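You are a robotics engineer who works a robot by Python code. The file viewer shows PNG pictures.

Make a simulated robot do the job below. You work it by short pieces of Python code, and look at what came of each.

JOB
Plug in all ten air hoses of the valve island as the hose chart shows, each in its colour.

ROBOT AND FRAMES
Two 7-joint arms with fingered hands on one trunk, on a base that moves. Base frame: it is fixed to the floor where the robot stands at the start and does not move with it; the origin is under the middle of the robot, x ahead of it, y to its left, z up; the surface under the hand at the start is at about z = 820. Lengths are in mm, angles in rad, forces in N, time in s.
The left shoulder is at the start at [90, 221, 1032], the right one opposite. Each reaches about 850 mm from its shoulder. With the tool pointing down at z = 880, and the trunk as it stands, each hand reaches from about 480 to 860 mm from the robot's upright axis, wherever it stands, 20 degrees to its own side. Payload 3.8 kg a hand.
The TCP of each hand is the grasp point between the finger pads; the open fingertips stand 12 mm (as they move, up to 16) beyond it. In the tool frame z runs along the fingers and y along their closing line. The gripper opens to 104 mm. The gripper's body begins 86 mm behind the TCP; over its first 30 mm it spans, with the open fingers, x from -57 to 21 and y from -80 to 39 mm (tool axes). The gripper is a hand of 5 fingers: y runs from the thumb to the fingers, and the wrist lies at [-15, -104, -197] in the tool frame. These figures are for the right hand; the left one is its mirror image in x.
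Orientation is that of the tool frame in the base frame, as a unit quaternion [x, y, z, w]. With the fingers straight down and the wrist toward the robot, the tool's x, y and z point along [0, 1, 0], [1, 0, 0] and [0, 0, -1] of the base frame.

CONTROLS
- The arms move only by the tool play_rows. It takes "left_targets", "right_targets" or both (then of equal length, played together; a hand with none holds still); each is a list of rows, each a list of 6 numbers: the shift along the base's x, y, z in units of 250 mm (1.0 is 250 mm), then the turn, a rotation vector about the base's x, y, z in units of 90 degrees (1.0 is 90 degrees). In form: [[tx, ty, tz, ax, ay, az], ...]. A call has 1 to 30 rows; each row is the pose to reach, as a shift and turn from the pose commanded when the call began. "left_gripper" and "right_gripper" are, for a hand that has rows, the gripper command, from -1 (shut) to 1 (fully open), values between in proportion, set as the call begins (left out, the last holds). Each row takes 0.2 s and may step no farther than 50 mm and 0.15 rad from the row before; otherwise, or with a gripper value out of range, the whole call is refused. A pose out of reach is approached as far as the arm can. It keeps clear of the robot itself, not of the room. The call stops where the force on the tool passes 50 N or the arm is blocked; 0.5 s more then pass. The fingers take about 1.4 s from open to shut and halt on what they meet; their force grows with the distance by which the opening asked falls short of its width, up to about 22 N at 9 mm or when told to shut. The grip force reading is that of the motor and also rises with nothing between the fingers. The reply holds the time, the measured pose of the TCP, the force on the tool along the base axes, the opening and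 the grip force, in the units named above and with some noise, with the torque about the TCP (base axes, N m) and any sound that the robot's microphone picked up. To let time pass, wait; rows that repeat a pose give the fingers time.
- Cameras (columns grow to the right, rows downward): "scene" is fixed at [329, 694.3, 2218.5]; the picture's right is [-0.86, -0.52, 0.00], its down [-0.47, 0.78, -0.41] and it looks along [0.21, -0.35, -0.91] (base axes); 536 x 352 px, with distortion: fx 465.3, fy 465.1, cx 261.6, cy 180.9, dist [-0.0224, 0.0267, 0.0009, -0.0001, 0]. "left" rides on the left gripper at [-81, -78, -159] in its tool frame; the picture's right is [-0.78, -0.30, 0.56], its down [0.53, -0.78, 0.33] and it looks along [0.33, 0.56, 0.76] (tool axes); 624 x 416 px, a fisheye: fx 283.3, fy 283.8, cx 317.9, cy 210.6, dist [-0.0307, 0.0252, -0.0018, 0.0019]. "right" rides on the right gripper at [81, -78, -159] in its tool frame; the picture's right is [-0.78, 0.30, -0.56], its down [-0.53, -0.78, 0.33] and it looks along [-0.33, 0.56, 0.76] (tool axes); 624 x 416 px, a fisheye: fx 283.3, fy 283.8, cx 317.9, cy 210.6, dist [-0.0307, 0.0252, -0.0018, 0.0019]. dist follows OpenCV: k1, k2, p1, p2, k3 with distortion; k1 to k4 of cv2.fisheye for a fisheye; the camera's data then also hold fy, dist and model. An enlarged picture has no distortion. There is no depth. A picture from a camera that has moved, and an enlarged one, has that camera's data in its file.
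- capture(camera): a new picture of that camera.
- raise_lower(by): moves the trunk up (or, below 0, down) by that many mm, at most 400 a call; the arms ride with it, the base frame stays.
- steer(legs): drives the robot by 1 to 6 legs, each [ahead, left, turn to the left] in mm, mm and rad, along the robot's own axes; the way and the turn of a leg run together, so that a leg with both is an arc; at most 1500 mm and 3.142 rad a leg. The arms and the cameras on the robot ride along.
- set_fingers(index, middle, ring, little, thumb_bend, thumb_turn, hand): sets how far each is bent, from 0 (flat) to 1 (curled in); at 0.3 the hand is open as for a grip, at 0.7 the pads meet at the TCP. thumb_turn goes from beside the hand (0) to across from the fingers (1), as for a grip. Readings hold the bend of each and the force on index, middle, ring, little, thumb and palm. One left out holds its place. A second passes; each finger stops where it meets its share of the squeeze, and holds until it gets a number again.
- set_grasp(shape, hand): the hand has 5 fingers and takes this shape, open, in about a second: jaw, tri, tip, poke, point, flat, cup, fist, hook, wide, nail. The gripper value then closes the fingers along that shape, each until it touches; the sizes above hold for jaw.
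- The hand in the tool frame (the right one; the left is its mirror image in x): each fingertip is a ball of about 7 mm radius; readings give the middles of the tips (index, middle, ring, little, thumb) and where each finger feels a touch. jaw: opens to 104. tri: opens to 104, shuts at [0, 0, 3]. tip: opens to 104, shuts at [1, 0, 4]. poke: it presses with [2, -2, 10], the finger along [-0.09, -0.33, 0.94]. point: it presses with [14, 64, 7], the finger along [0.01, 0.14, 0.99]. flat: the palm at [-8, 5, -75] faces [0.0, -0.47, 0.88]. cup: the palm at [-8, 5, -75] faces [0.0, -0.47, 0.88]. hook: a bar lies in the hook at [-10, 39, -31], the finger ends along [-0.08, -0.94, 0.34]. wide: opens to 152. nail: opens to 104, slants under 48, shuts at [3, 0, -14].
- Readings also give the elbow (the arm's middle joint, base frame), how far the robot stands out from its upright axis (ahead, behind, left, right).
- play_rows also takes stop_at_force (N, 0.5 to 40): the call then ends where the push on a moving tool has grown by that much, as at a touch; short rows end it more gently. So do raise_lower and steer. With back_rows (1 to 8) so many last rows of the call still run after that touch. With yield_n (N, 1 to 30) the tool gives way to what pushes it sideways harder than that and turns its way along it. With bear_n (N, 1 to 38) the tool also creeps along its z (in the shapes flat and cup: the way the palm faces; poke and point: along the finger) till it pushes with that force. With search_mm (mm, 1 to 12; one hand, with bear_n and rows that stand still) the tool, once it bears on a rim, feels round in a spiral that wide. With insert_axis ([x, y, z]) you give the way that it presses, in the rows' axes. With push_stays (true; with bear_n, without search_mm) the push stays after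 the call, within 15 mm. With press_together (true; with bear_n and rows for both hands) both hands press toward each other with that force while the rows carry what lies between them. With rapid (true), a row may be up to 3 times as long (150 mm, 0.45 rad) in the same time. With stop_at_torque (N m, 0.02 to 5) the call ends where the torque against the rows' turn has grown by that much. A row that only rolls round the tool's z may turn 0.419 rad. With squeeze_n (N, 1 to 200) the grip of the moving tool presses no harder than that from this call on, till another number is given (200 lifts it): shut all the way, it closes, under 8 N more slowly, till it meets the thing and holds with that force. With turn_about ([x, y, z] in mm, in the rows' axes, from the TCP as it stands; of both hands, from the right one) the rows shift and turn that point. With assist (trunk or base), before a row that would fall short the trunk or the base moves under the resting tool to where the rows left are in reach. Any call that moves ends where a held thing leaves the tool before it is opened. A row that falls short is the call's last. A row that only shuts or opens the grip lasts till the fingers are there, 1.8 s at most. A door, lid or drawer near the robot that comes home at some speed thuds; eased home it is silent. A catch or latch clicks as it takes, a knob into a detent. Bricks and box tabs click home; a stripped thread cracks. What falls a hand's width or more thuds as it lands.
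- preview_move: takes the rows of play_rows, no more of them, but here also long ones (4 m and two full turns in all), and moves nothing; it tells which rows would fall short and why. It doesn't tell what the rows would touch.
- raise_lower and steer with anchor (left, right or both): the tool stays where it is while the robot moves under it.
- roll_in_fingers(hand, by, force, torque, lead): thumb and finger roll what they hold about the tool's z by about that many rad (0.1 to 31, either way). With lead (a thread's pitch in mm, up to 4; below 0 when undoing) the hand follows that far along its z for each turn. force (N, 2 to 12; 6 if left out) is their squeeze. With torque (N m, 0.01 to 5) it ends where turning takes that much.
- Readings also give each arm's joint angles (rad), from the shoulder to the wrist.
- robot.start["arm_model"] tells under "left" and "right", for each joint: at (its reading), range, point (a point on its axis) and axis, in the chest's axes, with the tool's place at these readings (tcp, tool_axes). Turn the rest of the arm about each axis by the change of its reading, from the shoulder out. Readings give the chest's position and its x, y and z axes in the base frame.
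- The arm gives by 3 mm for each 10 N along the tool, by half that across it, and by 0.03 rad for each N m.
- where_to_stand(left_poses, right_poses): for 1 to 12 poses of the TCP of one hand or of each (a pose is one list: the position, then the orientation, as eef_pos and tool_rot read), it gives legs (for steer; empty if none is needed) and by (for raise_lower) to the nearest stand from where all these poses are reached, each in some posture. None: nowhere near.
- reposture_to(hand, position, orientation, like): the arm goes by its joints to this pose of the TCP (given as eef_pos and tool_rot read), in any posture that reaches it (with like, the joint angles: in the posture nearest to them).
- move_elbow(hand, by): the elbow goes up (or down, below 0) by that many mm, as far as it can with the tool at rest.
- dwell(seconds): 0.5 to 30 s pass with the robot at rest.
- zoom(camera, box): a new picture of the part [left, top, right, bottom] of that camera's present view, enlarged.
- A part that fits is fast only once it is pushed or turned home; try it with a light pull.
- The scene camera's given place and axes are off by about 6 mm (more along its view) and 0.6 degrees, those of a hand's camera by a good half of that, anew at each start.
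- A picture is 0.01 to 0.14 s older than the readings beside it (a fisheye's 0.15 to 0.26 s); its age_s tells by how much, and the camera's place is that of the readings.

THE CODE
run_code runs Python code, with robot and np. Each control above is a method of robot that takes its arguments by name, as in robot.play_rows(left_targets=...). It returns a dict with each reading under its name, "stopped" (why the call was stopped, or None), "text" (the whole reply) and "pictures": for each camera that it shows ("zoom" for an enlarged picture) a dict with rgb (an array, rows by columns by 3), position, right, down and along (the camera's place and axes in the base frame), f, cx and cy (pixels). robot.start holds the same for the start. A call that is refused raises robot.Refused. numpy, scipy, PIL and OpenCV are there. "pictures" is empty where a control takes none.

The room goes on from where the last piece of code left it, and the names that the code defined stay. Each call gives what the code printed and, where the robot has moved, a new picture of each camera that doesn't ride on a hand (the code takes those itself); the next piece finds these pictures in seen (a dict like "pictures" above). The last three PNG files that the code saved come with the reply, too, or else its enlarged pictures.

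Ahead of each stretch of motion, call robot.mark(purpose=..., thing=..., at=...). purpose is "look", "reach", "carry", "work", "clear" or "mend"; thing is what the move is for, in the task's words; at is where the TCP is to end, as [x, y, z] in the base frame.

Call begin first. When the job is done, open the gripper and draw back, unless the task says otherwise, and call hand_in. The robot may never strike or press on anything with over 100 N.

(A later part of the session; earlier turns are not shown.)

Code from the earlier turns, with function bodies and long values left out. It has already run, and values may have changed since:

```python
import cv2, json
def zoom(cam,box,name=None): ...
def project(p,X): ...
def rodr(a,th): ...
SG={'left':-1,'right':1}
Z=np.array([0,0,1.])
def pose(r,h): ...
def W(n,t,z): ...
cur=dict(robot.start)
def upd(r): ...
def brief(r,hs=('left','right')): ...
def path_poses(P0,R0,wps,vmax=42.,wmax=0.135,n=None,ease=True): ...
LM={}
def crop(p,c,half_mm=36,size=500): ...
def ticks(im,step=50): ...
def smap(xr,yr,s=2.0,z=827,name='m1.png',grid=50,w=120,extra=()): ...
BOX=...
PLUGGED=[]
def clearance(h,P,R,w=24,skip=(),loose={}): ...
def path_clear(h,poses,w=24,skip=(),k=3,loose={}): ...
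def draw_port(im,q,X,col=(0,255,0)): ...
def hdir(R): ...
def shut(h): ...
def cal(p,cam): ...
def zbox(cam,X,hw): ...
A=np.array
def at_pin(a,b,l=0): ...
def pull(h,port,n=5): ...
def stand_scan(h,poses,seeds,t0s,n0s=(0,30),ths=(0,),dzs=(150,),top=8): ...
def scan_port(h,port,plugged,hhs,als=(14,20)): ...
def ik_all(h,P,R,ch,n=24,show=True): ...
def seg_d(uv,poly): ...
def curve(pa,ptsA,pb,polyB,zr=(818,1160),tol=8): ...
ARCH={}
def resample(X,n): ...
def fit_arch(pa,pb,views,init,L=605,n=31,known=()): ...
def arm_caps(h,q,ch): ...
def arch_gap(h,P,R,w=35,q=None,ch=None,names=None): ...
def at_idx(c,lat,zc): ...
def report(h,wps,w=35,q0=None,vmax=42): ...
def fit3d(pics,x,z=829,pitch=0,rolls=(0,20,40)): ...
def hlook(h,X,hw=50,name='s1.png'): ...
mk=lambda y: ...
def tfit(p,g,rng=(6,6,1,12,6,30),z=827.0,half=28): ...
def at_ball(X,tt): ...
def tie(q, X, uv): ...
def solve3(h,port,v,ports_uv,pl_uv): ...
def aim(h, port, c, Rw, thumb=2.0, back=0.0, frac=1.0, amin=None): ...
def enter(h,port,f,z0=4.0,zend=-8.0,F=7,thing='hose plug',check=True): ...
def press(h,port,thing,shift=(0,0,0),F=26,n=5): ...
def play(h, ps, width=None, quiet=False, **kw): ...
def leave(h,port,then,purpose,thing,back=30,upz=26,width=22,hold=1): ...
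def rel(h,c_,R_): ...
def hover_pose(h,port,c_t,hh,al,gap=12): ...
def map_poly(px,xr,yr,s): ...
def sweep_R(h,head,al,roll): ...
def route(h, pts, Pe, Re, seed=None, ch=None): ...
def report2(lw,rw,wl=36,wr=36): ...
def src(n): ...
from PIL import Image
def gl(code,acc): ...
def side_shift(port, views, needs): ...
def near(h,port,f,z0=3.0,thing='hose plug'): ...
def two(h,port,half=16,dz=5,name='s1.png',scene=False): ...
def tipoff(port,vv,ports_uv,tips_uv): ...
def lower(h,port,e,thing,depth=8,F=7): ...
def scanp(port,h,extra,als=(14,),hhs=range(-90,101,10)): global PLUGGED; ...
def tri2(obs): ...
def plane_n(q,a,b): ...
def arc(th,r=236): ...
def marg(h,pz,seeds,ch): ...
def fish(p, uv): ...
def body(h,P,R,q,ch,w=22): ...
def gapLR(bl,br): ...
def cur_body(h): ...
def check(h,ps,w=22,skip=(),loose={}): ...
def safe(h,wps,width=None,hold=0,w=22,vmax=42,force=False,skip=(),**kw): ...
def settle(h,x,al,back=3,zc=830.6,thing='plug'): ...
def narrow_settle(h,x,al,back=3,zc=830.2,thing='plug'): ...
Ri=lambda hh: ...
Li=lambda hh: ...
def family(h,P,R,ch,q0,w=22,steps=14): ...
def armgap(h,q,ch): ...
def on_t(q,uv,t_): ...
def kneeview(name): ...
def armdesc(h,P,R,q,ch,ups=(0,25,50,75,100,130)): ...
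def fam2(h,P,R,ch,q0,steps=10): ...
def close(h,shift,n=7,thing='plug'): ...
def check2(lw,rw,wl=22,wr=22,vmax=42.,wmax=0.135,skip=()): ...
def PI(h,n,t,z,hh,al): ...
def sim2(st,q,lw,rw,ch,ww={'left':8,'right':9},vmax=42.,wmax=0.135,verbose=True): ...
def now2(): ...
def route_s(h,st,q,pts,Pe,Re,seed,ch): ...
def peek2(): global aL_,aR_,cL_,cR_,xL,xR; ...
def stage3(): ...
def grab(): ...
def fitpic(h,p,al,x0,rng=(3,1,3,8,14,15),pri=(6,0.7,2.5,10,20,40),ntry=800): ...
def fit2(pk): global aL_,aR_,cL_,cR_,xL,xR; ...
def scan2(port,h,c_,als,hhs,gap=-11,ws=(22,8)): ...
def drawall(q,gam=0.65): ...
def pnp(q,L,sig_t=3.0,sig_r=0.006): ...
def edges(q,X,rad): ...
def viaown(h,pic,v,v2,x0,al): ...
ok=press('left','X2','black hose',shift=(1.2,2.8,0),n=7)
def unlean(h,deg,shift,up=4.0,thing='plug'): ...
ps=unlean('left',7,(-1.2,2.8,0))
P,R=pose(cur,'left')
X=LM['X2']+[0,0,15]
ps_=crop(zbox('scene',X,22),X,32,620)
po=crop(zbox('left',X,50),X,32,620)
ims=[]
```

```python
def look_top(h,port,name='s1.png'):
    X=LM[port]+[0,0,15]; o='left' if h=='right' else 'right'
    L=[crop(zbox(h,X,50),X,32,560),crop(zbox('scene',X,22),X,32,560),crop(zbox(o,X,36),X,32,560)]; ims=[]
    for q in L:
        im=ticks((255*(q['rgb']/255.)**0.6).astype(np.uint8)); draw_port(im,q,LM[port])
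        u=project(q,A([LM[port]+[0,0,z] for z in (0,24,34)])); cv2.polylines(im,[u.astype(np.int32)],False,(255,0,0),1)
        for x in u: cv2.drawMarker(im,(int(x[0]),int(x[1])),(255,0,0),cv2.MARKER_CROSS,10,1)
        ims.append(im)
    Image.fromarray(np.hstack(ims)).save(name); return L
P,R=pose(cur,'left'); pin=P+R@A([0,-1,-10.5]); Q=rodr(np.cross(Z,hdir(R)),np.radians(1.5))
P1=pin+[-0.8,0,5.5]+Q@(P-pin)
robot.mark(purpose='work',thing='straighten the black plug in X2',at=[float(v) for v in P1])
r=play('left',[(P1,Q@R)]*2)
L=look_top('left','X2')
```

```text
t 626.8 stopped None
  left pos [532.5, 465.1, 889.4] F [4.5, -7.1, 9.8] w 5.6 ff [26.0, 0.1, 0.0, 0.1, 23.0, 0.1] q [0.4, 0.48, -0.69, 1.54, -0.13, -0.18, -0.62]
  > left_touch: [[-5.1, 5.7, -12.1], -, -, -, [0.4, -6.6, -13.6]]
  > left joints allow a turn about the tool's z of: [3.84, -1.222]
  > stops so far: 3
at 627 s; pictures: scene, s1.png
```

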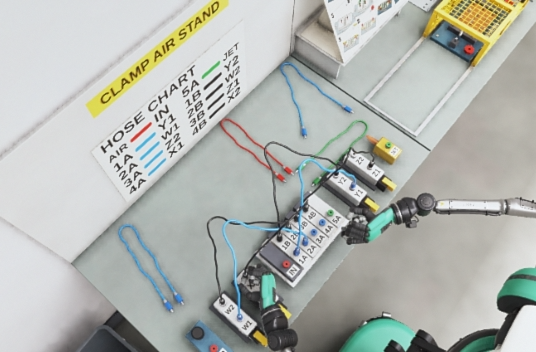

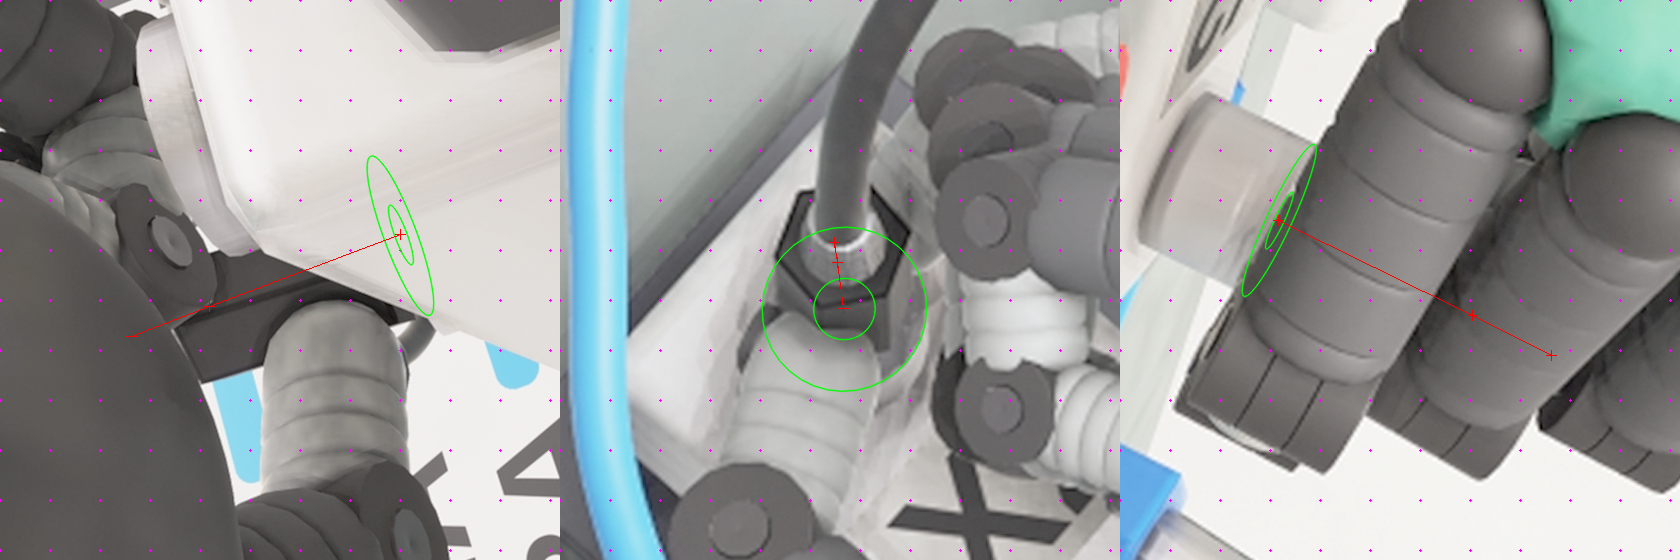

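```python
r=upd(robot.play_rows(left_targets=[[0.5/250,-0.8/250,3/250,0,0,0]]*4,left_gripper=-1,squeeze_n=6)); brief(r); print(cur['left_fingertips'][0],cur['left_fingertips'][4],cur['left_torque'])
L=look_top('left','X2')
```

```text
t 628.0 stopped None
  left pos [531.7, 466.1, 890.2] F [0.2, -3.0, 4.5] w 6.9 ff [10.3, 0.0, 0.1, 0.0, 7.4, 0.1] q [0.4, 0.48, -0.7, 1.55, -0.12, -0.19, -0.62]
  right pos [356.3, 218.4, 992.4] F [-0.5, 0.0, 0.0] w 21.5 ff [0.1, 0.0, 0.0, 0.0, 0.0, 0.0] q [0.19, 1.23, -0.52, 2.03, -0.61, 0.35, 0.22]
  > left_mean force: [0.47, -3.77, 5.3]
  > left_touch: [[-3.3, 7.6, -12.8], -, -, -, [0.3, -7.1, -13.2]]
  > right_mean force: [0.08, -0.05, 0.23]
  > left joints allow a turn about the tool's z of: [3.84, -1.222]
  > stops so far: 3
[-3.0, 10.9, -11.5] [1.7, -12.1, -15.0] [0.0, 0.01, 0.05]
at 628 s; pictures: scene, s1.png
```

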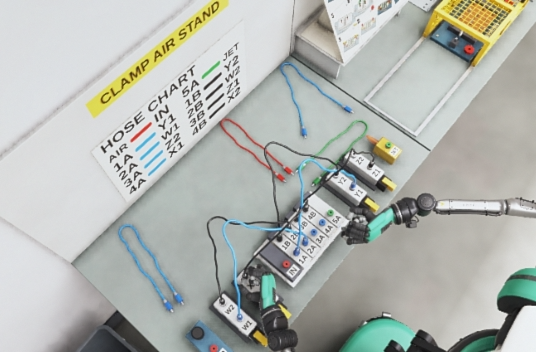

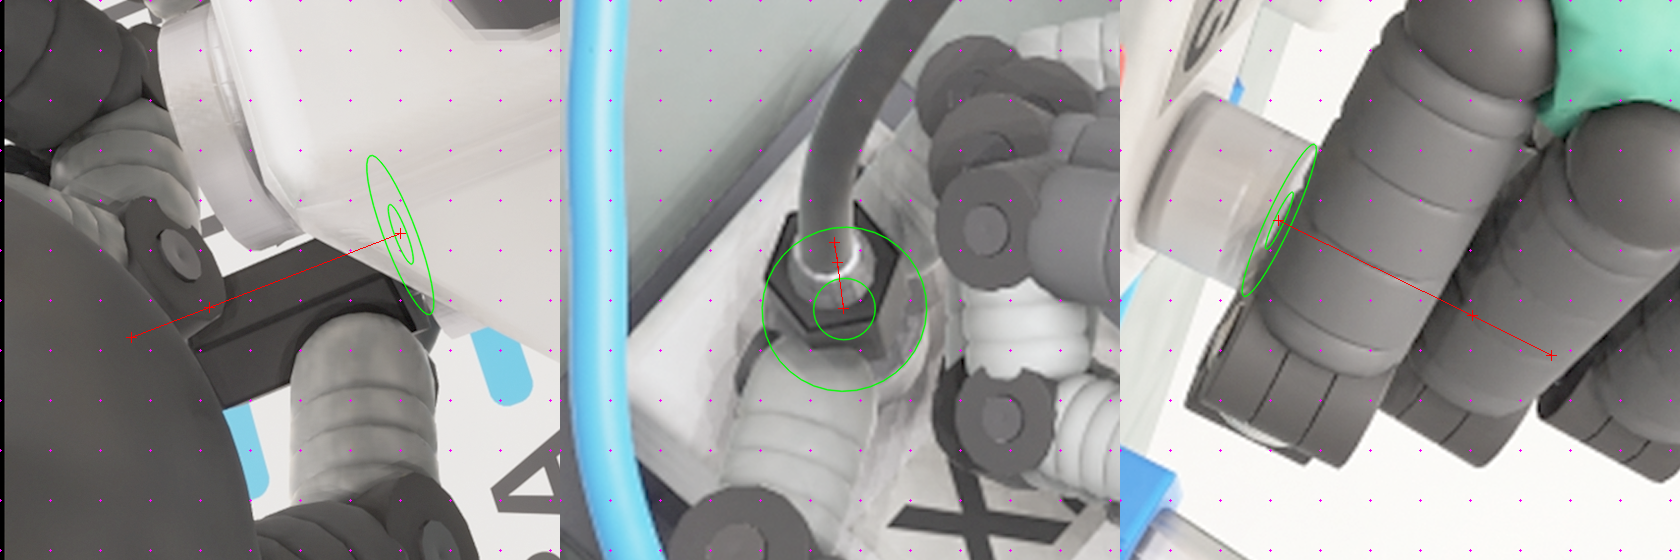

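```python
P,R=pose(cur,'left'); robot.mark(purpose='work',thing='press black hose home in X2',at=[float(v) for v in P+[0,0,-4]])
r=upd(robot.play_rows(left_targets=[[0,0,0,0,0,0]]*5,left_gripper=-1,squeeze_n=14,bear_n=24,insert_axis=[0,0,-1])); brief(r,['left']); print(cur['left_fingertips'][0],cur['left_fingertips'][4],cur['left_torque'])
if 'snap' in r['text']: pull('left','X2')
L=look_top('left','X2')
```

```text
t 629.2 stopped None
  left pos [531.7, 465.8, 889.4] F [1.5, 0.0, 24.2] w 6.7 ff [30.3, 0.1, 0.0, 0.0, 14.4, 0.0] q [0.39, 0.46, -0.68, 1.52, -0.14, -0.16, -0.63]
  > left_mean force: [0.8, -0.76, 16.97]
  > left_touch: [[-4.8, 6.0, -10.4], -, -, -, [-0.3, -8.1, -13.4]]
  > right_mean force: [-0.24, 0.05, 0.08]
  > left joints allow a turn about the tool's z of: [3.84, -1.222]
  > stops so far: 3
[-3.5, 9.4, -13.4] [1.1, -13.3, -16.1] [-0.03, 0.2, -0.01]
at 629 s; pictures: scene, s1.png
```

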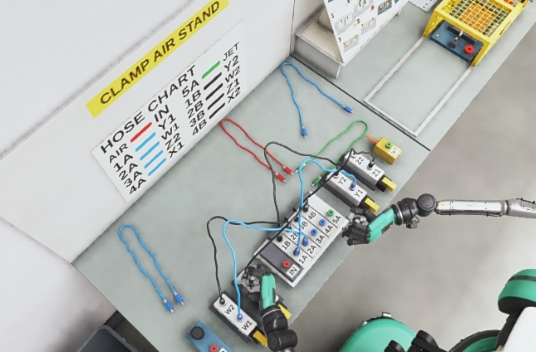

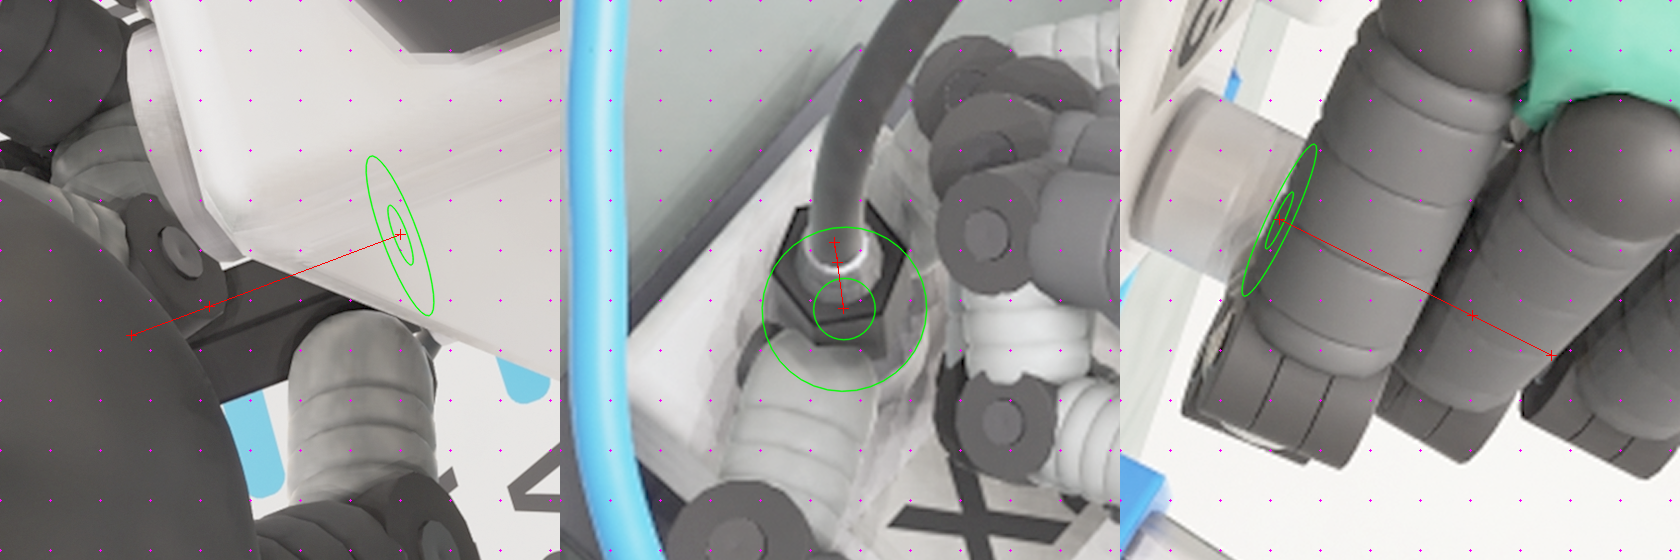

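```python
P,R=pose(cur,'left'); pin=P+R@A([0,-1,-10.5]); print(pin-LM['X2'])
Q=rodr(hdir(R),np.radians(2.5)); print((Q@R)[2].round(3))
if (Q@R)[2,1]>R[2,1]: Q=Q.T
print((Q@R)[2].round(3))
robot.mark(purpose='mend',thing='grip the black plug higher in X2',at=[float(v) for v in P+[0,0,8]])
ps=[(P+[0,0,6],R),(P+[0,0,13],R),(pin+[0,-0.5,18]+Q@(P-pin),Q@R),(pin+[0,-0.5,18]+Q@(P-pin),Q@R)]
r=play('left',ps,width=16,squeeze_n=200); print(cur['left_fingertips'][0],cur['left_fingertips'][4])
L=look_top('left','X2')
```

```text
[2.12085967 3.74988434 8.49093306]
[ 0.963  0.031 -0.267]
[ 0.963  0.031 -0.267]
t 630.6 stopped None
  left pos [531.4, 468.2, 890.7] F [-0.3, -0.6, 0.3] w 15.8 ff [0.3, 0.0, 0.0, 0.0, 0.0, 0.0] q [0.42, 0.5, -0.72, 1.56, -0.12, -0.23, -0.63]
  > left_touch: [[-2.8, 7.1, -14.4], -, -, -, -]
  > left joints allow a turn about the tool's z of: [3.84, -1.222]
  > stops so far: 3
[-2.5, 14.7, -12.1] [1.4, -15.6, -15.4]
at 631 s; pictures: scene, s1.png
```

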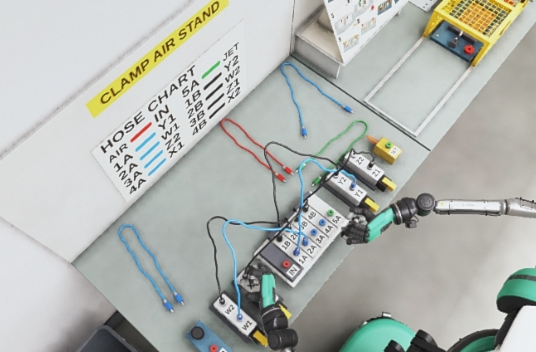

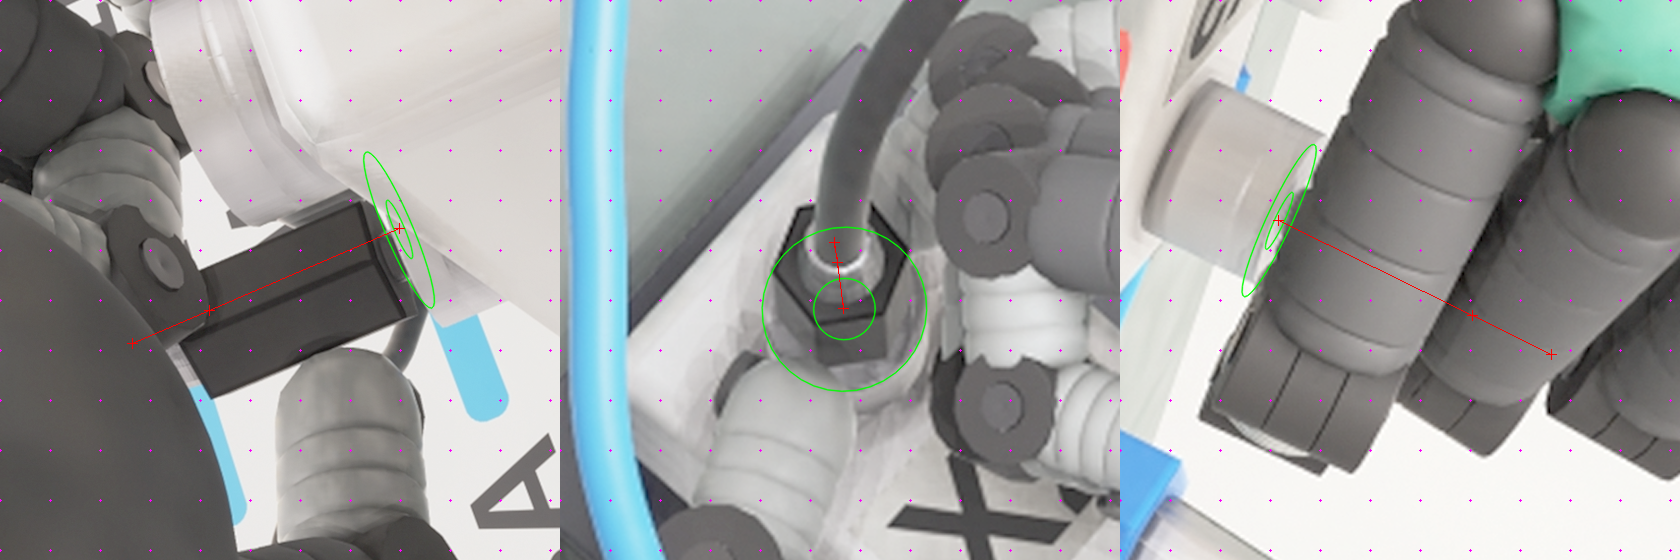

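```python
P,R=pose(cur,'left')
r=play('left',[(P+[0,-0.6,8.5],R)]*2,quiet=True)
shut('left'); print(cur['left_fingertips'][0],cur['left_fingertips'][4])
L=look_top('left','X2')
```

```text
shut: t 632.7 w 8.8 motor 21.9 [18.2, 0.0, 0.0, 0.0, 17.4, 0.1] [[-3.1, 6.9, -11.3], None, None, None, [-5.3, -7.5, -11.9]] F [0.5, 0.9, 0.6] [531.0, 466.1, 898.3]
[-4.6, 11.3, -14.0] [-2.6, -12.4, -15.1]
at 633 s; pictures: scene, s1.png
```

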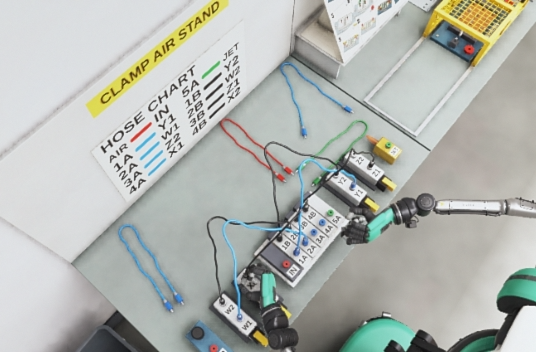

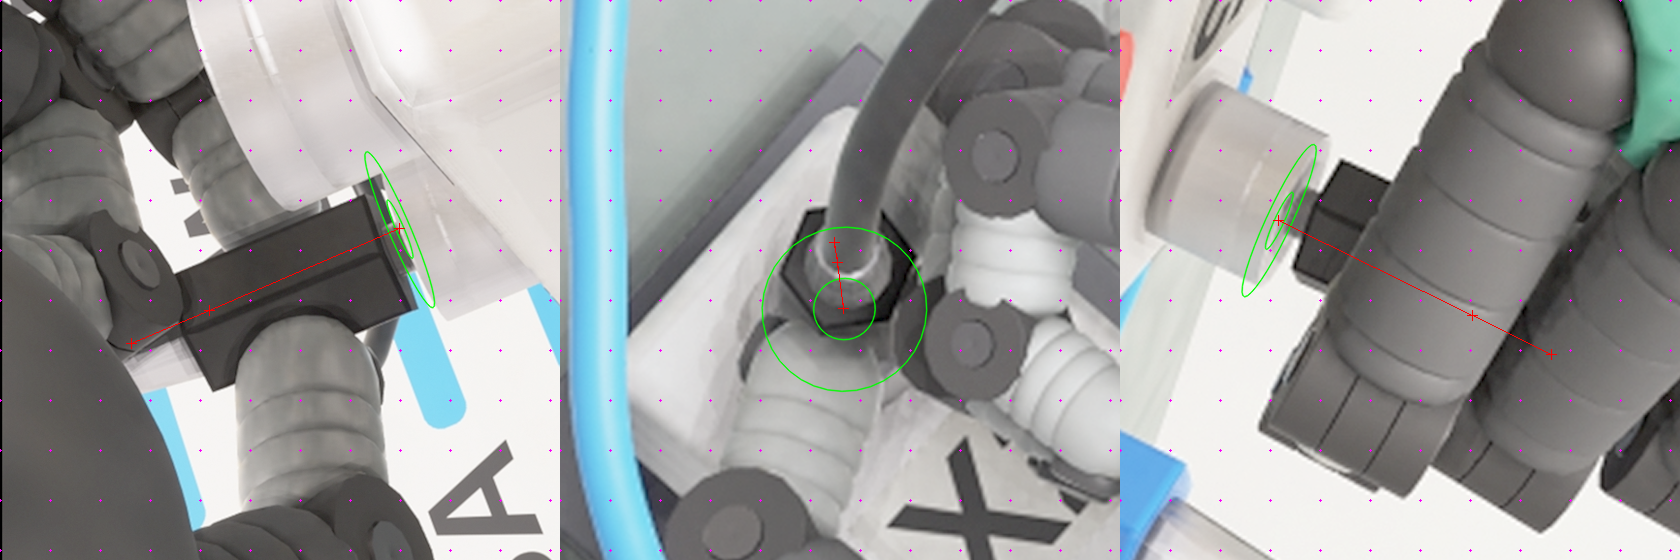

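```python
ok=press('left','X2','black hose',shift=(1.0,1.5,0),n=5); print(ok); print(cur['left_fingertips'][0],cur['left_fingertips'][4])
L=look_top('left','X2')
```

```text
t 633.9 stopped None
  left pos [532.1, 466.5, 891.7] F [0.8, -1.0, 20.2] w 8.5 ff [19.8, 0.1, 0.1, 0.0, 19.2, 0.1] q [0.42, 0.49, -0.72, 1.54, -0.13, -0.21, -0.63]
  > left_mean force: [0.21, -0.78, 14.37]
  > left_touch: [[-4.2, 7.8, -13.4], -, -, -, [-1.3, -6.4, -12.3]]
  > right_mean force: [0.02, 0.06, 0.07]
  > left joints allow a turn about the tool's z of: [3.84, -1.222]
  > heard: snap
  > stops so far: 3
t 635.1 stopped None
  left pos [532.5, 467.5, 896.2] F [0.9, -2.4, -8.3] w 8.2 ff [20.1, 0.0, 0.0, 0.0, 17.2, 0.0] q [0.44, 0.52, -0.74, 1.58, -0.1, -0.26, -0.63]
  > left_mean force: [1.29, -1.8, 4.24]
  > left_touch: [[-4.1, 6.2, -13.6], -, -, -, [-2.7, -7.5, -13.7]]
  > right_mean force: [-0.05, 0.13, -0.47]
  > left joints allow a turn about the tool's z of: [3.84, -1.222]
  > stops so far: 3
True
[-3.6, 11.0, -13.5] [-3.4, -11.9, -15.8]
at 635 s; pictures: scene, s1.png
```

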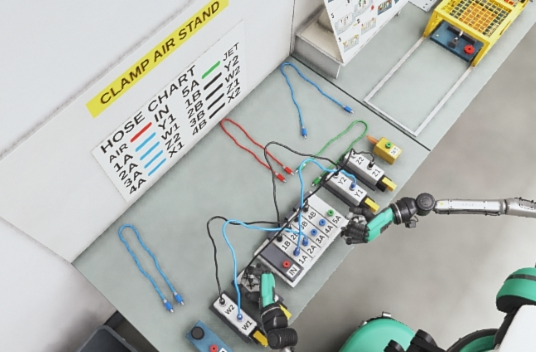

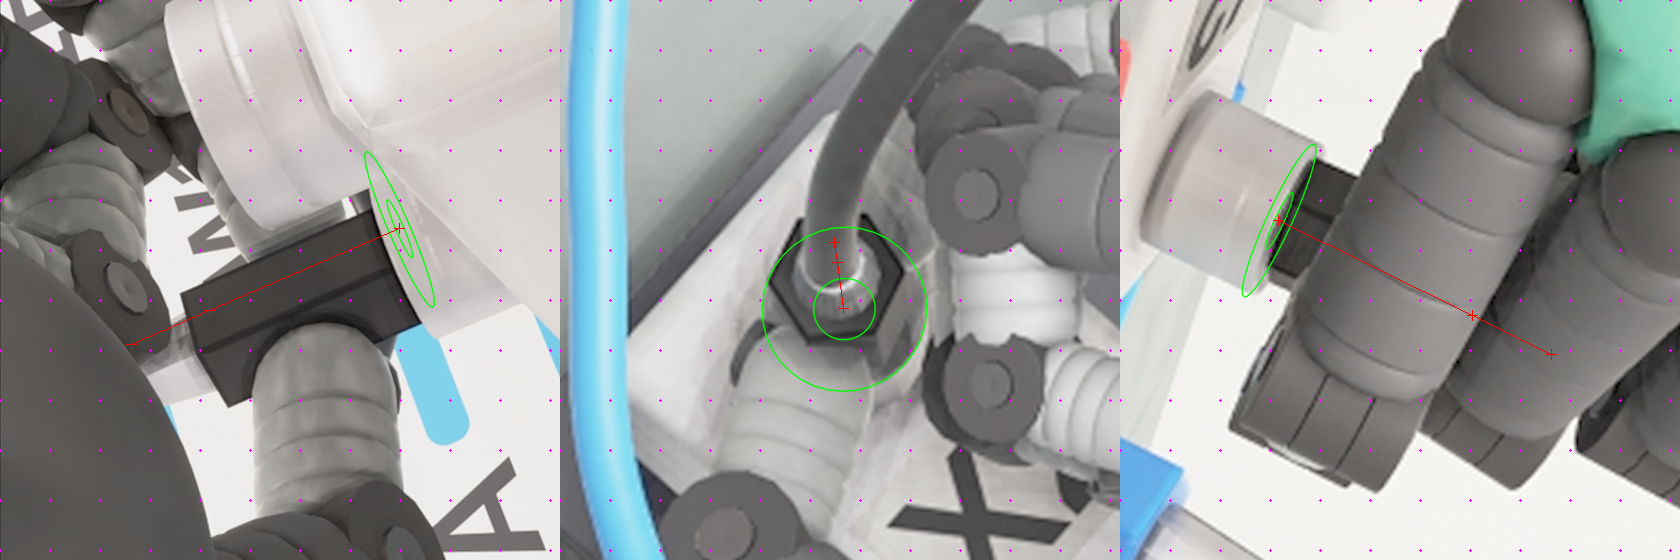

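```python
r=leave('left','X2',[PI('left',330,546,990,12,15)],'clear','black hose (4B-X2)',back=32,upz=30,hold=0)
base_pl=list(PLUGGED); print(base_pl)
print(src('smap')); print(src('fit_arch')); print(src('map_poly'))
p=robot.capture(camera='scene')['pictures']['scene']
a=zoom('scene',[130,60,430,352]); 
Image.fromarray(cv2.resize(a['rgb'],(1200,int(1200*a['rgb'].shape[0]/a['rgb'].shape[1])),interpolation=cv2.INTER_CUBIC)).save('s.png')
```

```text
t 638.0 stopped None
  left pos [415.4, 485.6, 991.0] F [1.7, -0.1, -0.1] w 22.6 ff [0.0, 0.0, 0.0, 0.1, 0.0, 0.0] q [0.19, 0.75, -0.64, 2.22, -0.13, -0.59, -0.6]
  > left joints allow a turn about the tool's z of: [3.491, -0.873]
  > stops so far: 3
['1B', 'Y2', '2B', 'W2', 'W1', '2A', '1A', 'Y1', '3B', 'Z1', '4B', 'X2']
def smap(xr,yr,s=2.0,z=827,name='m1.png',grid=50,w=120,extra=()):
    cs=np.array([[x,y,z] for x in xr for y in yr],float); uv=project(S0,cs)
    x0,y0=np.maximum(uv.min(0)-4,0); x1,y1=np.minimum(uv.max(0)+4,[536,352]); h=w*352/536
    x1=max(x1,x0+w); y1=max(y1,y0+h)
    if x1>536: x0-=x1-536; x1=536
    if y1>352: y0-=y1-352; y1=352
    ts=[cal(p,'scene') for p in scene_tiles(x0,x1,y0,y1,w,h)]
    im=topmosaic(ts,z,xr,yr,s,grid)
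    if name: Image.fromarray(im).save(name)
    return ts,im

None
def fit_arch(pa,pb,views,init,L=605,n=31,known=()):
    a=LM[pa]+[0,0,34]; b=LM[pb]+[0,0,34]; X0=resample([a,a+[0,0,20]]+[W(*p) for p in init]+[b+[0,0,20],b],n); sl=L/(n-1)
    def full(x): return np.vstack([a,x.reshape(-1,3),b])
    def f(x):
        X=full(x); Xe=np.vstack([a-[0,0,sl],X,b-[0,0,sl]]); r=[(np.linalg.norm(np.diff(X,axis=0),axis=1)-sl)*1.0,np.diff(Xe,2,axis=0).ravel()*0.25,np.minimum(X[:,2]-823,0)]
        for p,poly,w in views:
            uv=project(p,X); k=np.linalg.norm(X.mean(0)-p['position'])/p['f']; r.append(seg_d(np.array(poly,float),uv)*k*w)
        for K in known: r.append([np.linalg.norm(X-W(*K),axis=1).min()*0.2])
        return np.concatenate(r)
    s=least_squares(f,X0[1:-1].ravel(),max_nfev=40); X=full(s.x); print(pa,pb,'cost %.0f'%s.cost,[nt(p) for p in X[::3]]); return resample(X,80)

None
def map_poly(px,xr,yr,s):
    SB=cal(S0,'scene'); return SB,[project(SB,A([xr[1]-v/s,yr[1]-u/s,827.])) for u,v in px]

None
at 638 s; pictures: scene, s.png
```

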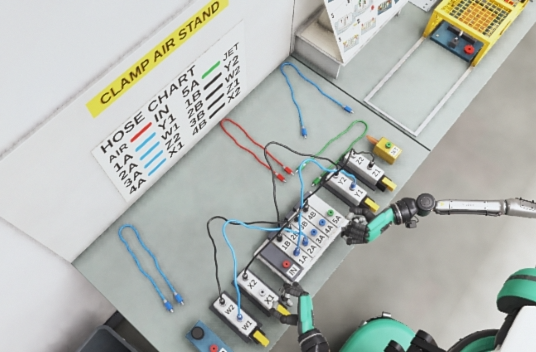

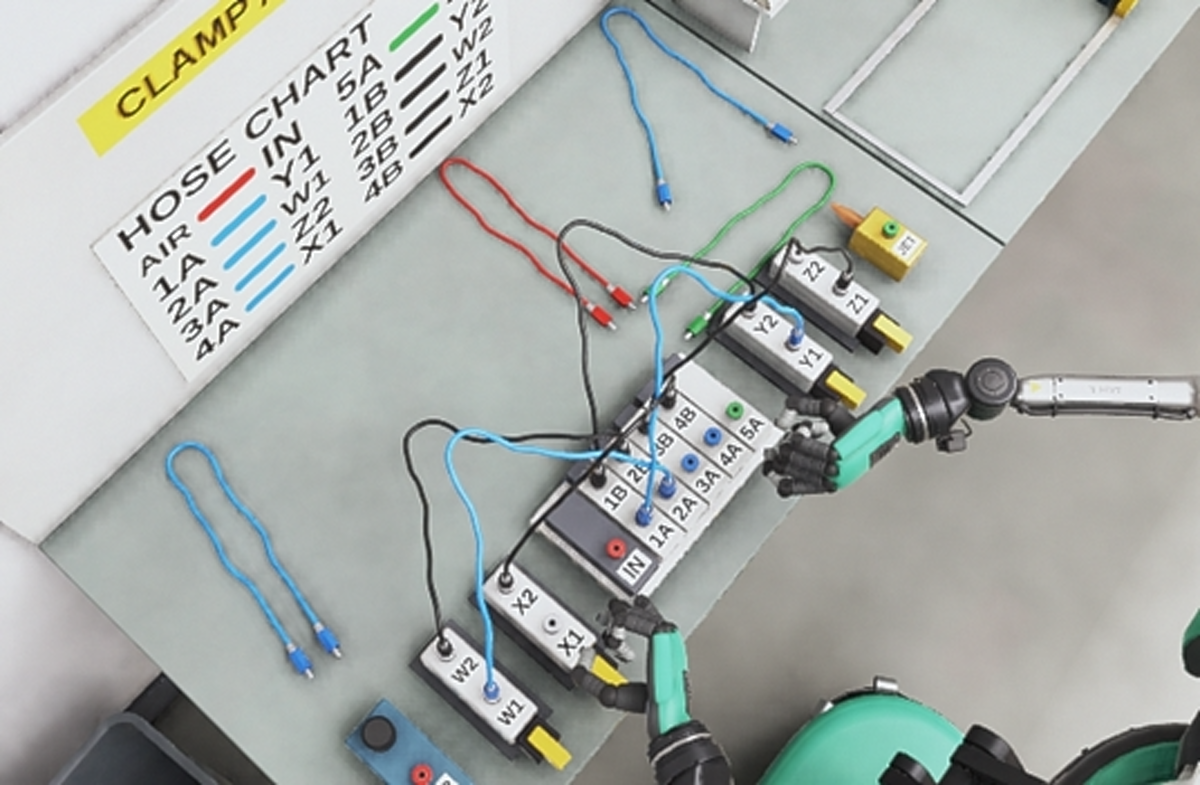

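```python
ts,im=smap((400,800),(-400,150),s=2.2,name='m1.png')
print({k:v for k,v in BOX.items() if k.startswith(('b','s','w','fr','J','Z','Y'))})
print(list(BOX))
```

```text
{'sol': (452, 468, 212, 410, 820, 866), 'JET': (322, 400, -108, -56, 820, 873), 'Y': (317, 450, 94, 138, 820, 873), 'Yblk': (283, 317, 97, 135, 820, 855), 'Yarm': (262, 308, 106, 126, 850, 868), 'Z': (317, 450, -1, 43, 820, 873), 'Zblk': (283, 317, 2, 40, 820, 855), 'Zarm': (262, 308, 11, 31, 850, 868), 'shelf': (649, 865, -700, -205, 820, 934), 'wall': (862, 900, -700, 900, 820, 1600), 'frame': (300, 540, -700, -203, 820, 830), 'board0': (652.0, 865, -700, -207, 934, 954), 'board1': (663.6, 865, -700, -207, 954, 974), 'board2': (675.2, 865, -700, -207, 974, 994), 'board3': (686.8, 865, -700, -207, 994, 1014), 'board4': (698.4, 865, -700, -207, 1014, 1034), 'board5': (710.0, 865, -700, -207, 1034, 1054), 'board6': (721.6, 865, -700, -207, 1054, 1074), 'board7': (733.2, 865, -700, -207, 1074, 1094), 'board8': (744.8, 865, -700, -207, 1094, 1114), 'board9': (756.4, 865, -700, -207, 1114, 1134), 'board10': (768.0, 865, -700, -207, 1134, 1154), 'board11': (779.6, 865, -700, -207, 1154, 1174), 'board12': (791.2, 865, -700, -207, 1174, 1194), 'board13': (802.8, 865, -700, -207, 1194, 1214), 'board14': (814.4, 865, -700, -207, 1214, 1234), 'board15': (826.0, 865, -700, -207, 1234, 1254)}
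['isl', 'islbase', 'sol', 'table', 'JET', 'nozzle', 'AIR', 'knob', 'W', 'Wblk', 'Warm', 'X', 'Xblk', 'Xarm', 'Y', 'Yblk', 'Yarm', 'Z', 'Zblk', 'Zarm', 'shelf', 'wall', 'frame', 'board0', 'board1', 'board2', 'board3', 'board4', 'board5', 'board6', 'board7', 'board8', 'board9', 'board10', 'board11', 'board12', 'board13', 'board14', 'board15']
at 638 s; pictures: m1.png
```

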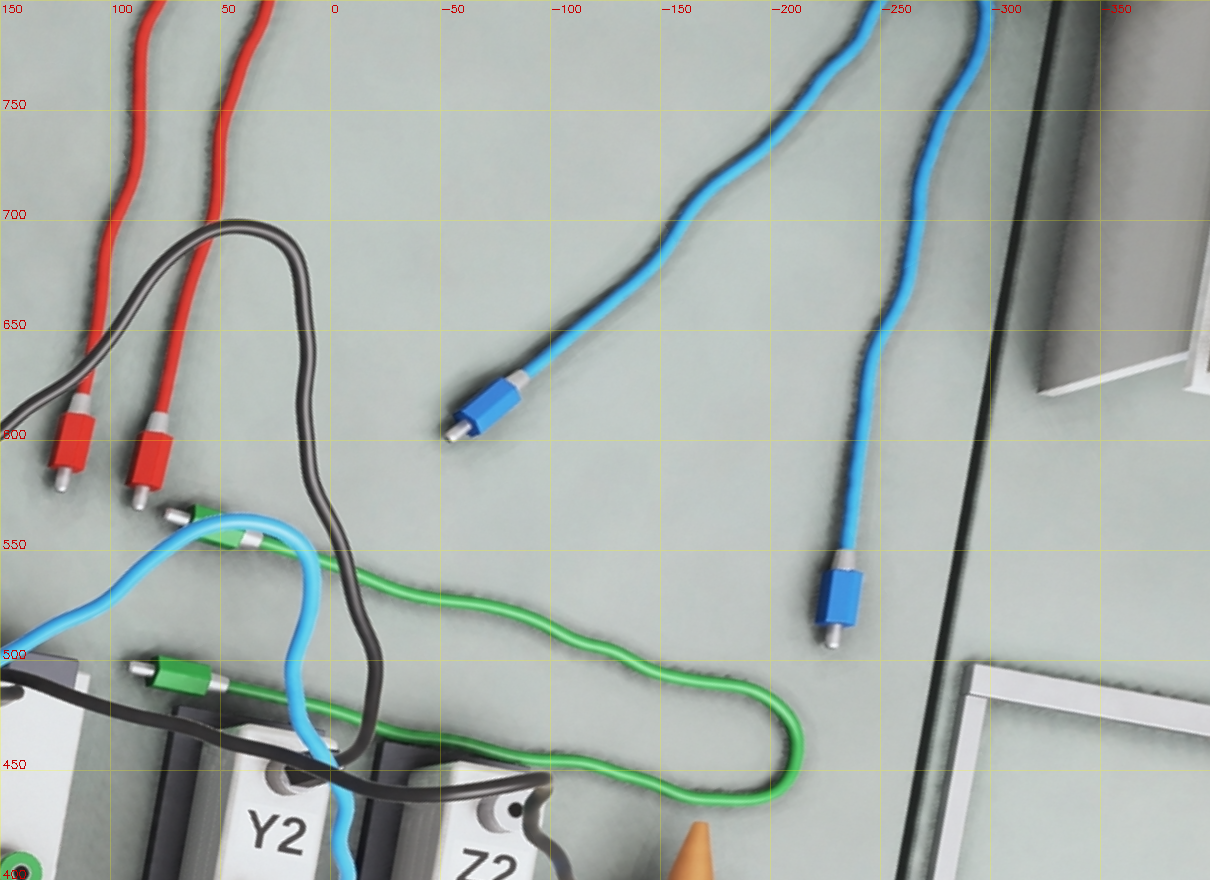

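```python
PV={}
PV['s']=zbox('scene',W(470,330,980),115)
PV['r']=crop(cal(robot.capture(camera='right')['pictures']['right'],'right') if False else zbox('right',W(420,250,1020),150),W(420,250,1020),240,800) if False else zbox('right',W(420,250,1020),170)
PV['l']=zbox('left',W(420,450,1020),170)
cols={'K1':(255,0,0),'K3':(255,128,0),'B2':(255,0,255),'B3':(0,255,0),'K4':(255,255,0),'K2':(0,255,255),'B4':(255,255,255),'B1':(128,0,255),'G':(255,128,128)}
def overlay(q,size=800,names=None):
    k=size/q['rgb'].shape[1]; im=cv2.resize((255*(q['rgb']/255.)**0.8).astype(np.uint8),None,fx=k,fy=k,interpolation=cv2.INTER_CUBIC); im=ticks(im)
    for n_,Cc in ARCH.items():
        if names and n_ not in names: continue
        ok=(Cc-q['position'])@A(q['along'])>20
        for u in project(q,Cc[ok][::2])*k: cv2.circle(im,(int(u[0]),int(u[1])),2,cols[n_],-1)
    return im
print([PV[k]['rgb'].shape for k in PV]); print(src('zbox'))
Image.fromarray(overlay(PV['s'],1072)).save('s1.png'); Image.fromarray(np.hstack([overlay(PV['l']),overlay(PV['r'])])).save('s2.png')
```

```text
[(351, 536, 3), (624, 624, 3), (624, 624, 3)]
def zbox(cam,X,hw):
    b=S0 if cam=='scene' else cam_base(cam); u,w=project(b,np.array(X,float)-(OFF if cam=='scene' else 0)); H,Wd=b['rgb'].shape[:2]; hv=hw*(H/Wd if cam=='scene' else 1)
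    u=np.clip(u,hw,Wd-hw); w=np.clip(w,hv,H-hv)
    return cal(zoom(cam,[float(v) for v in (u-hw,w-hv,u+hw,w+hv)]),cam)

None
at 638 s; pictures: s1.png, s2.png
```

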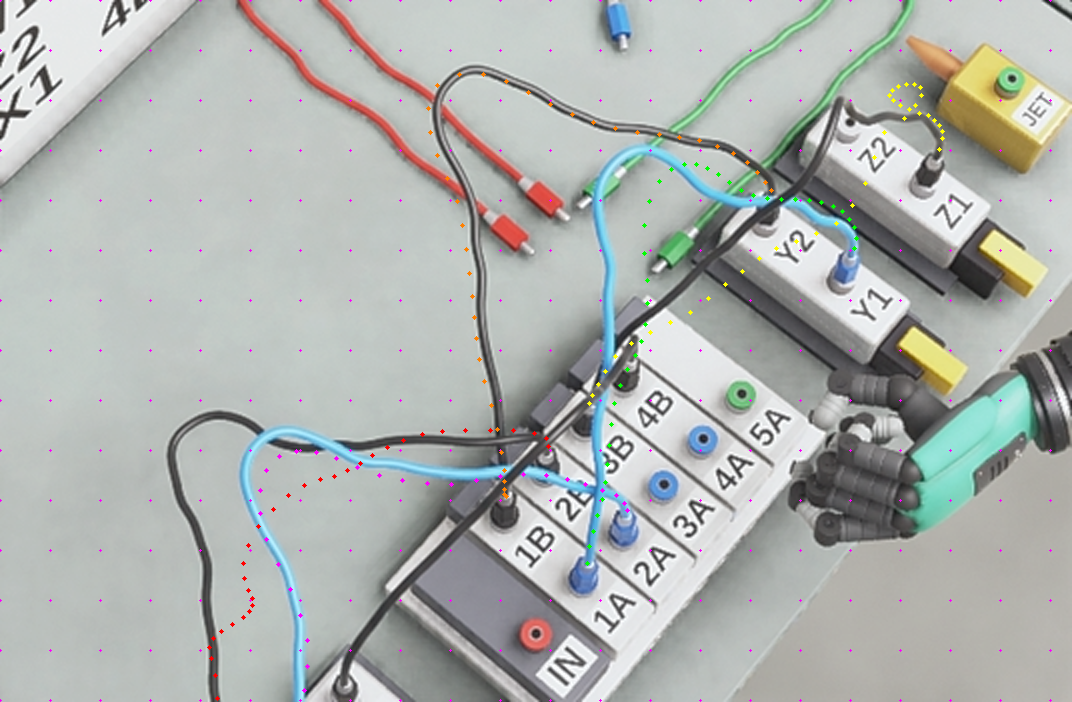

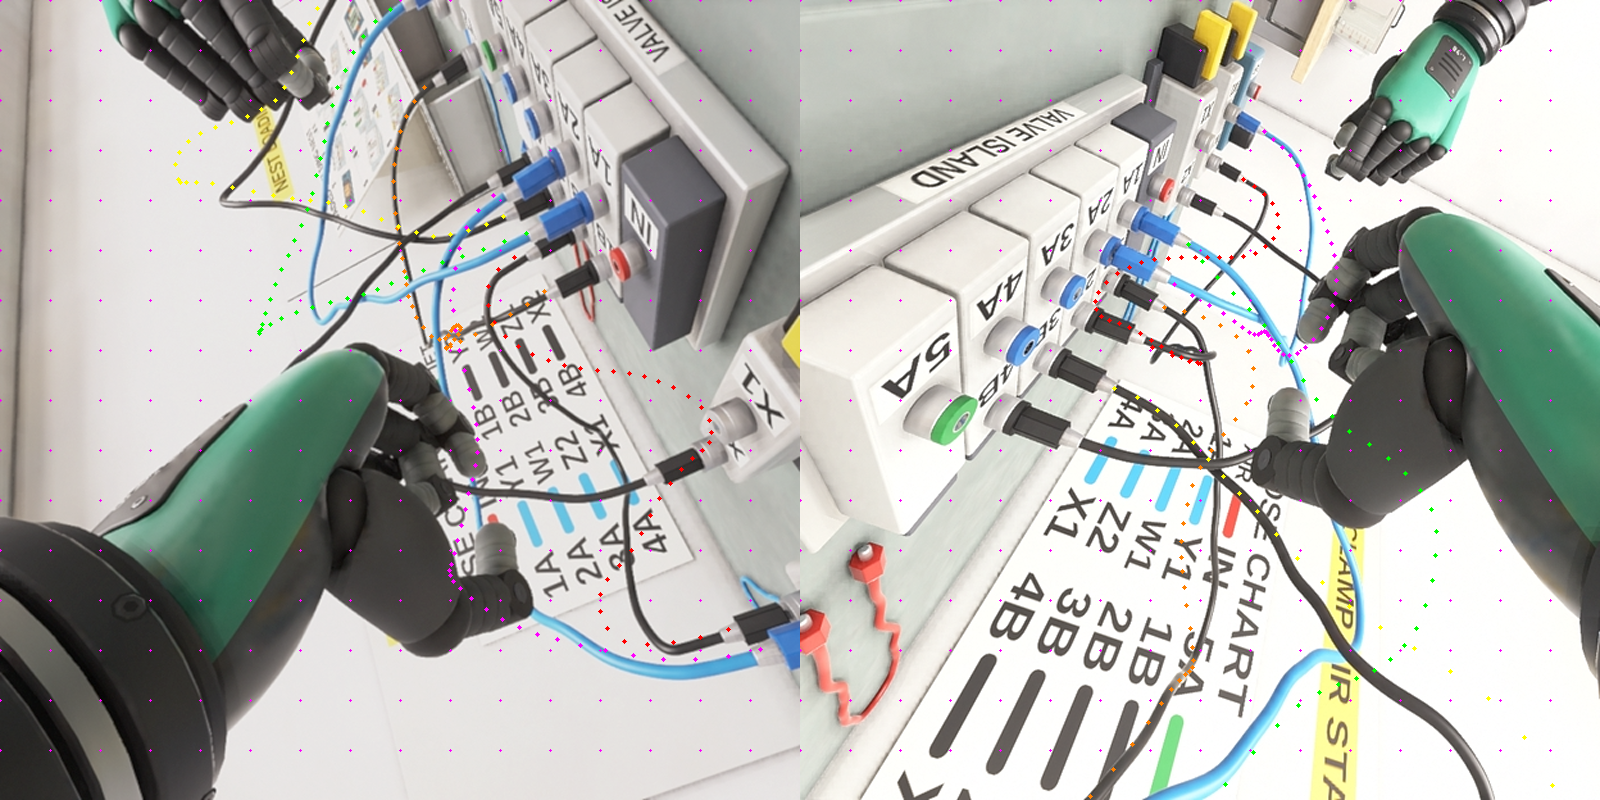

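```python
ks,kh=2.0,800/624
def V(k,pts,w=0.5): return (PV[k],[(u/(ks if k=='s' else kh),v/(ks if k=='s' else kh)) for u,v in pts],w)
ARCH['K4']=fit_arch('3B','Z1',[V('s',[(640,322),(700,275),(760,222),(800,185),(825,150),(840,103),(860,120),(900,115),(930,122),(940,145)]),V('l',[(500,220),(440,240),(400,238),(340,222),(290,210),(240,205),(220,200),(235,185),(265,155),(290,100)]),V('r',[(315,388),(380,435),(430,480),(490,560),(560,660),(620,700),(670,750),(690,795)])],[(420,260,1020),(400,160,1140),(380,60,1030)])
ARCH['B3']=fit_arch('1A','Y1',[V('s',[(590,560),(598,480),(600,400),(608,300),(600,210),(610,165),(640,148),(680,168),(720,197),(770,202),(820,215),(850,240)]),V('l',[(535,233),(470,265),(400,295),(345,300),(325,320),(313,300),(320,250),(325,150),(340,80),(375,25),(405,5)]),V('r',[(385,245),(450,290),(485,350),(505,400),(540,530),(562,600),(555,650),(510,660),(470,700),(430,760),(370,795)])],[(400,350,1030),(470,265,1130),(400,150,1020)])
ARCH['K2']=fit_arch('4B','X2',[V('s',[(630,350),(615,375),(560,425),(500,485),(440,550),(385,610),(345,665)]),V('l',[(505,172),(440,210),(400,245),(350,310),(300,360),(650,480),(590,497),(520,492),(460,485)]),V('r',[(275,443),(350,463),(420,465),(455,455),(515,430),(425,213),(480,255),(520,282)])],[(420,310,1030),(385,408,1160),(420,510,1030)])
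ARCH['K1']=fit_arch('2B','W2',[V('s',[(545,450),(520,438),(400,438),(310,447),(250,422),(215,413),(180,430),(172,470),(200,540),(208,620),(215,695)]),V('l',[(535,255),(495,275),(490,320),(520,375),(570,410),(620,470),(628,520),(630,590),(660,645),(700,648),(730,635)])],[(480,390,960),(620,500,940),(480,610,960)])
Image.fromarray(np.hstack([overlay(PV['s'],916)[:600],overlay(PV['l'],600)])).save('s1.png')
```

```text
3B Z1 cost 29 [[432, 309, 918], [433, 296, 975], [420, 263, 1024], [406, 224, 1066], [389, 196, 1117], [402, 155, 1154], [416, 119, 1119], [402, 112, 1062], [387, 71, 1021], [373, 35, 975], [366, 21, 918]]
1A Y1 cost 53 [[368, 392, 918], [376, 383, 975], [400, 357, 1021], [424, 317, 1056], [456, 291, 1097], [481, 254, 1129], [460, 221, 1093], [424, 199, 1053], [396, 162, 1018], [371, 134, 973], [366, 115, 918]]
4B X2 cost 60 [[432, 269, 918], [427, 278, 977], [417, 308, 1027], [407, 347, 1073], [399, 378, 1124], [397, 424, 1160], [402, 478, 1141], [413, 495, 1085], [425, 502, 1027], [433, 533, 976], [434, 544, 918]]
2B W2 cost 61 [[433, 350, 918], [450, 374, 964], [494, 414, 963], [536, 446, 936], [580, 449, 895], [624, 478, 899], [596, 519, 926], [544, 547, 933], [501, 585, 949], [458, 624, 962], [435, 639, 918]]
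at 638 s; pictures: s1.png
```

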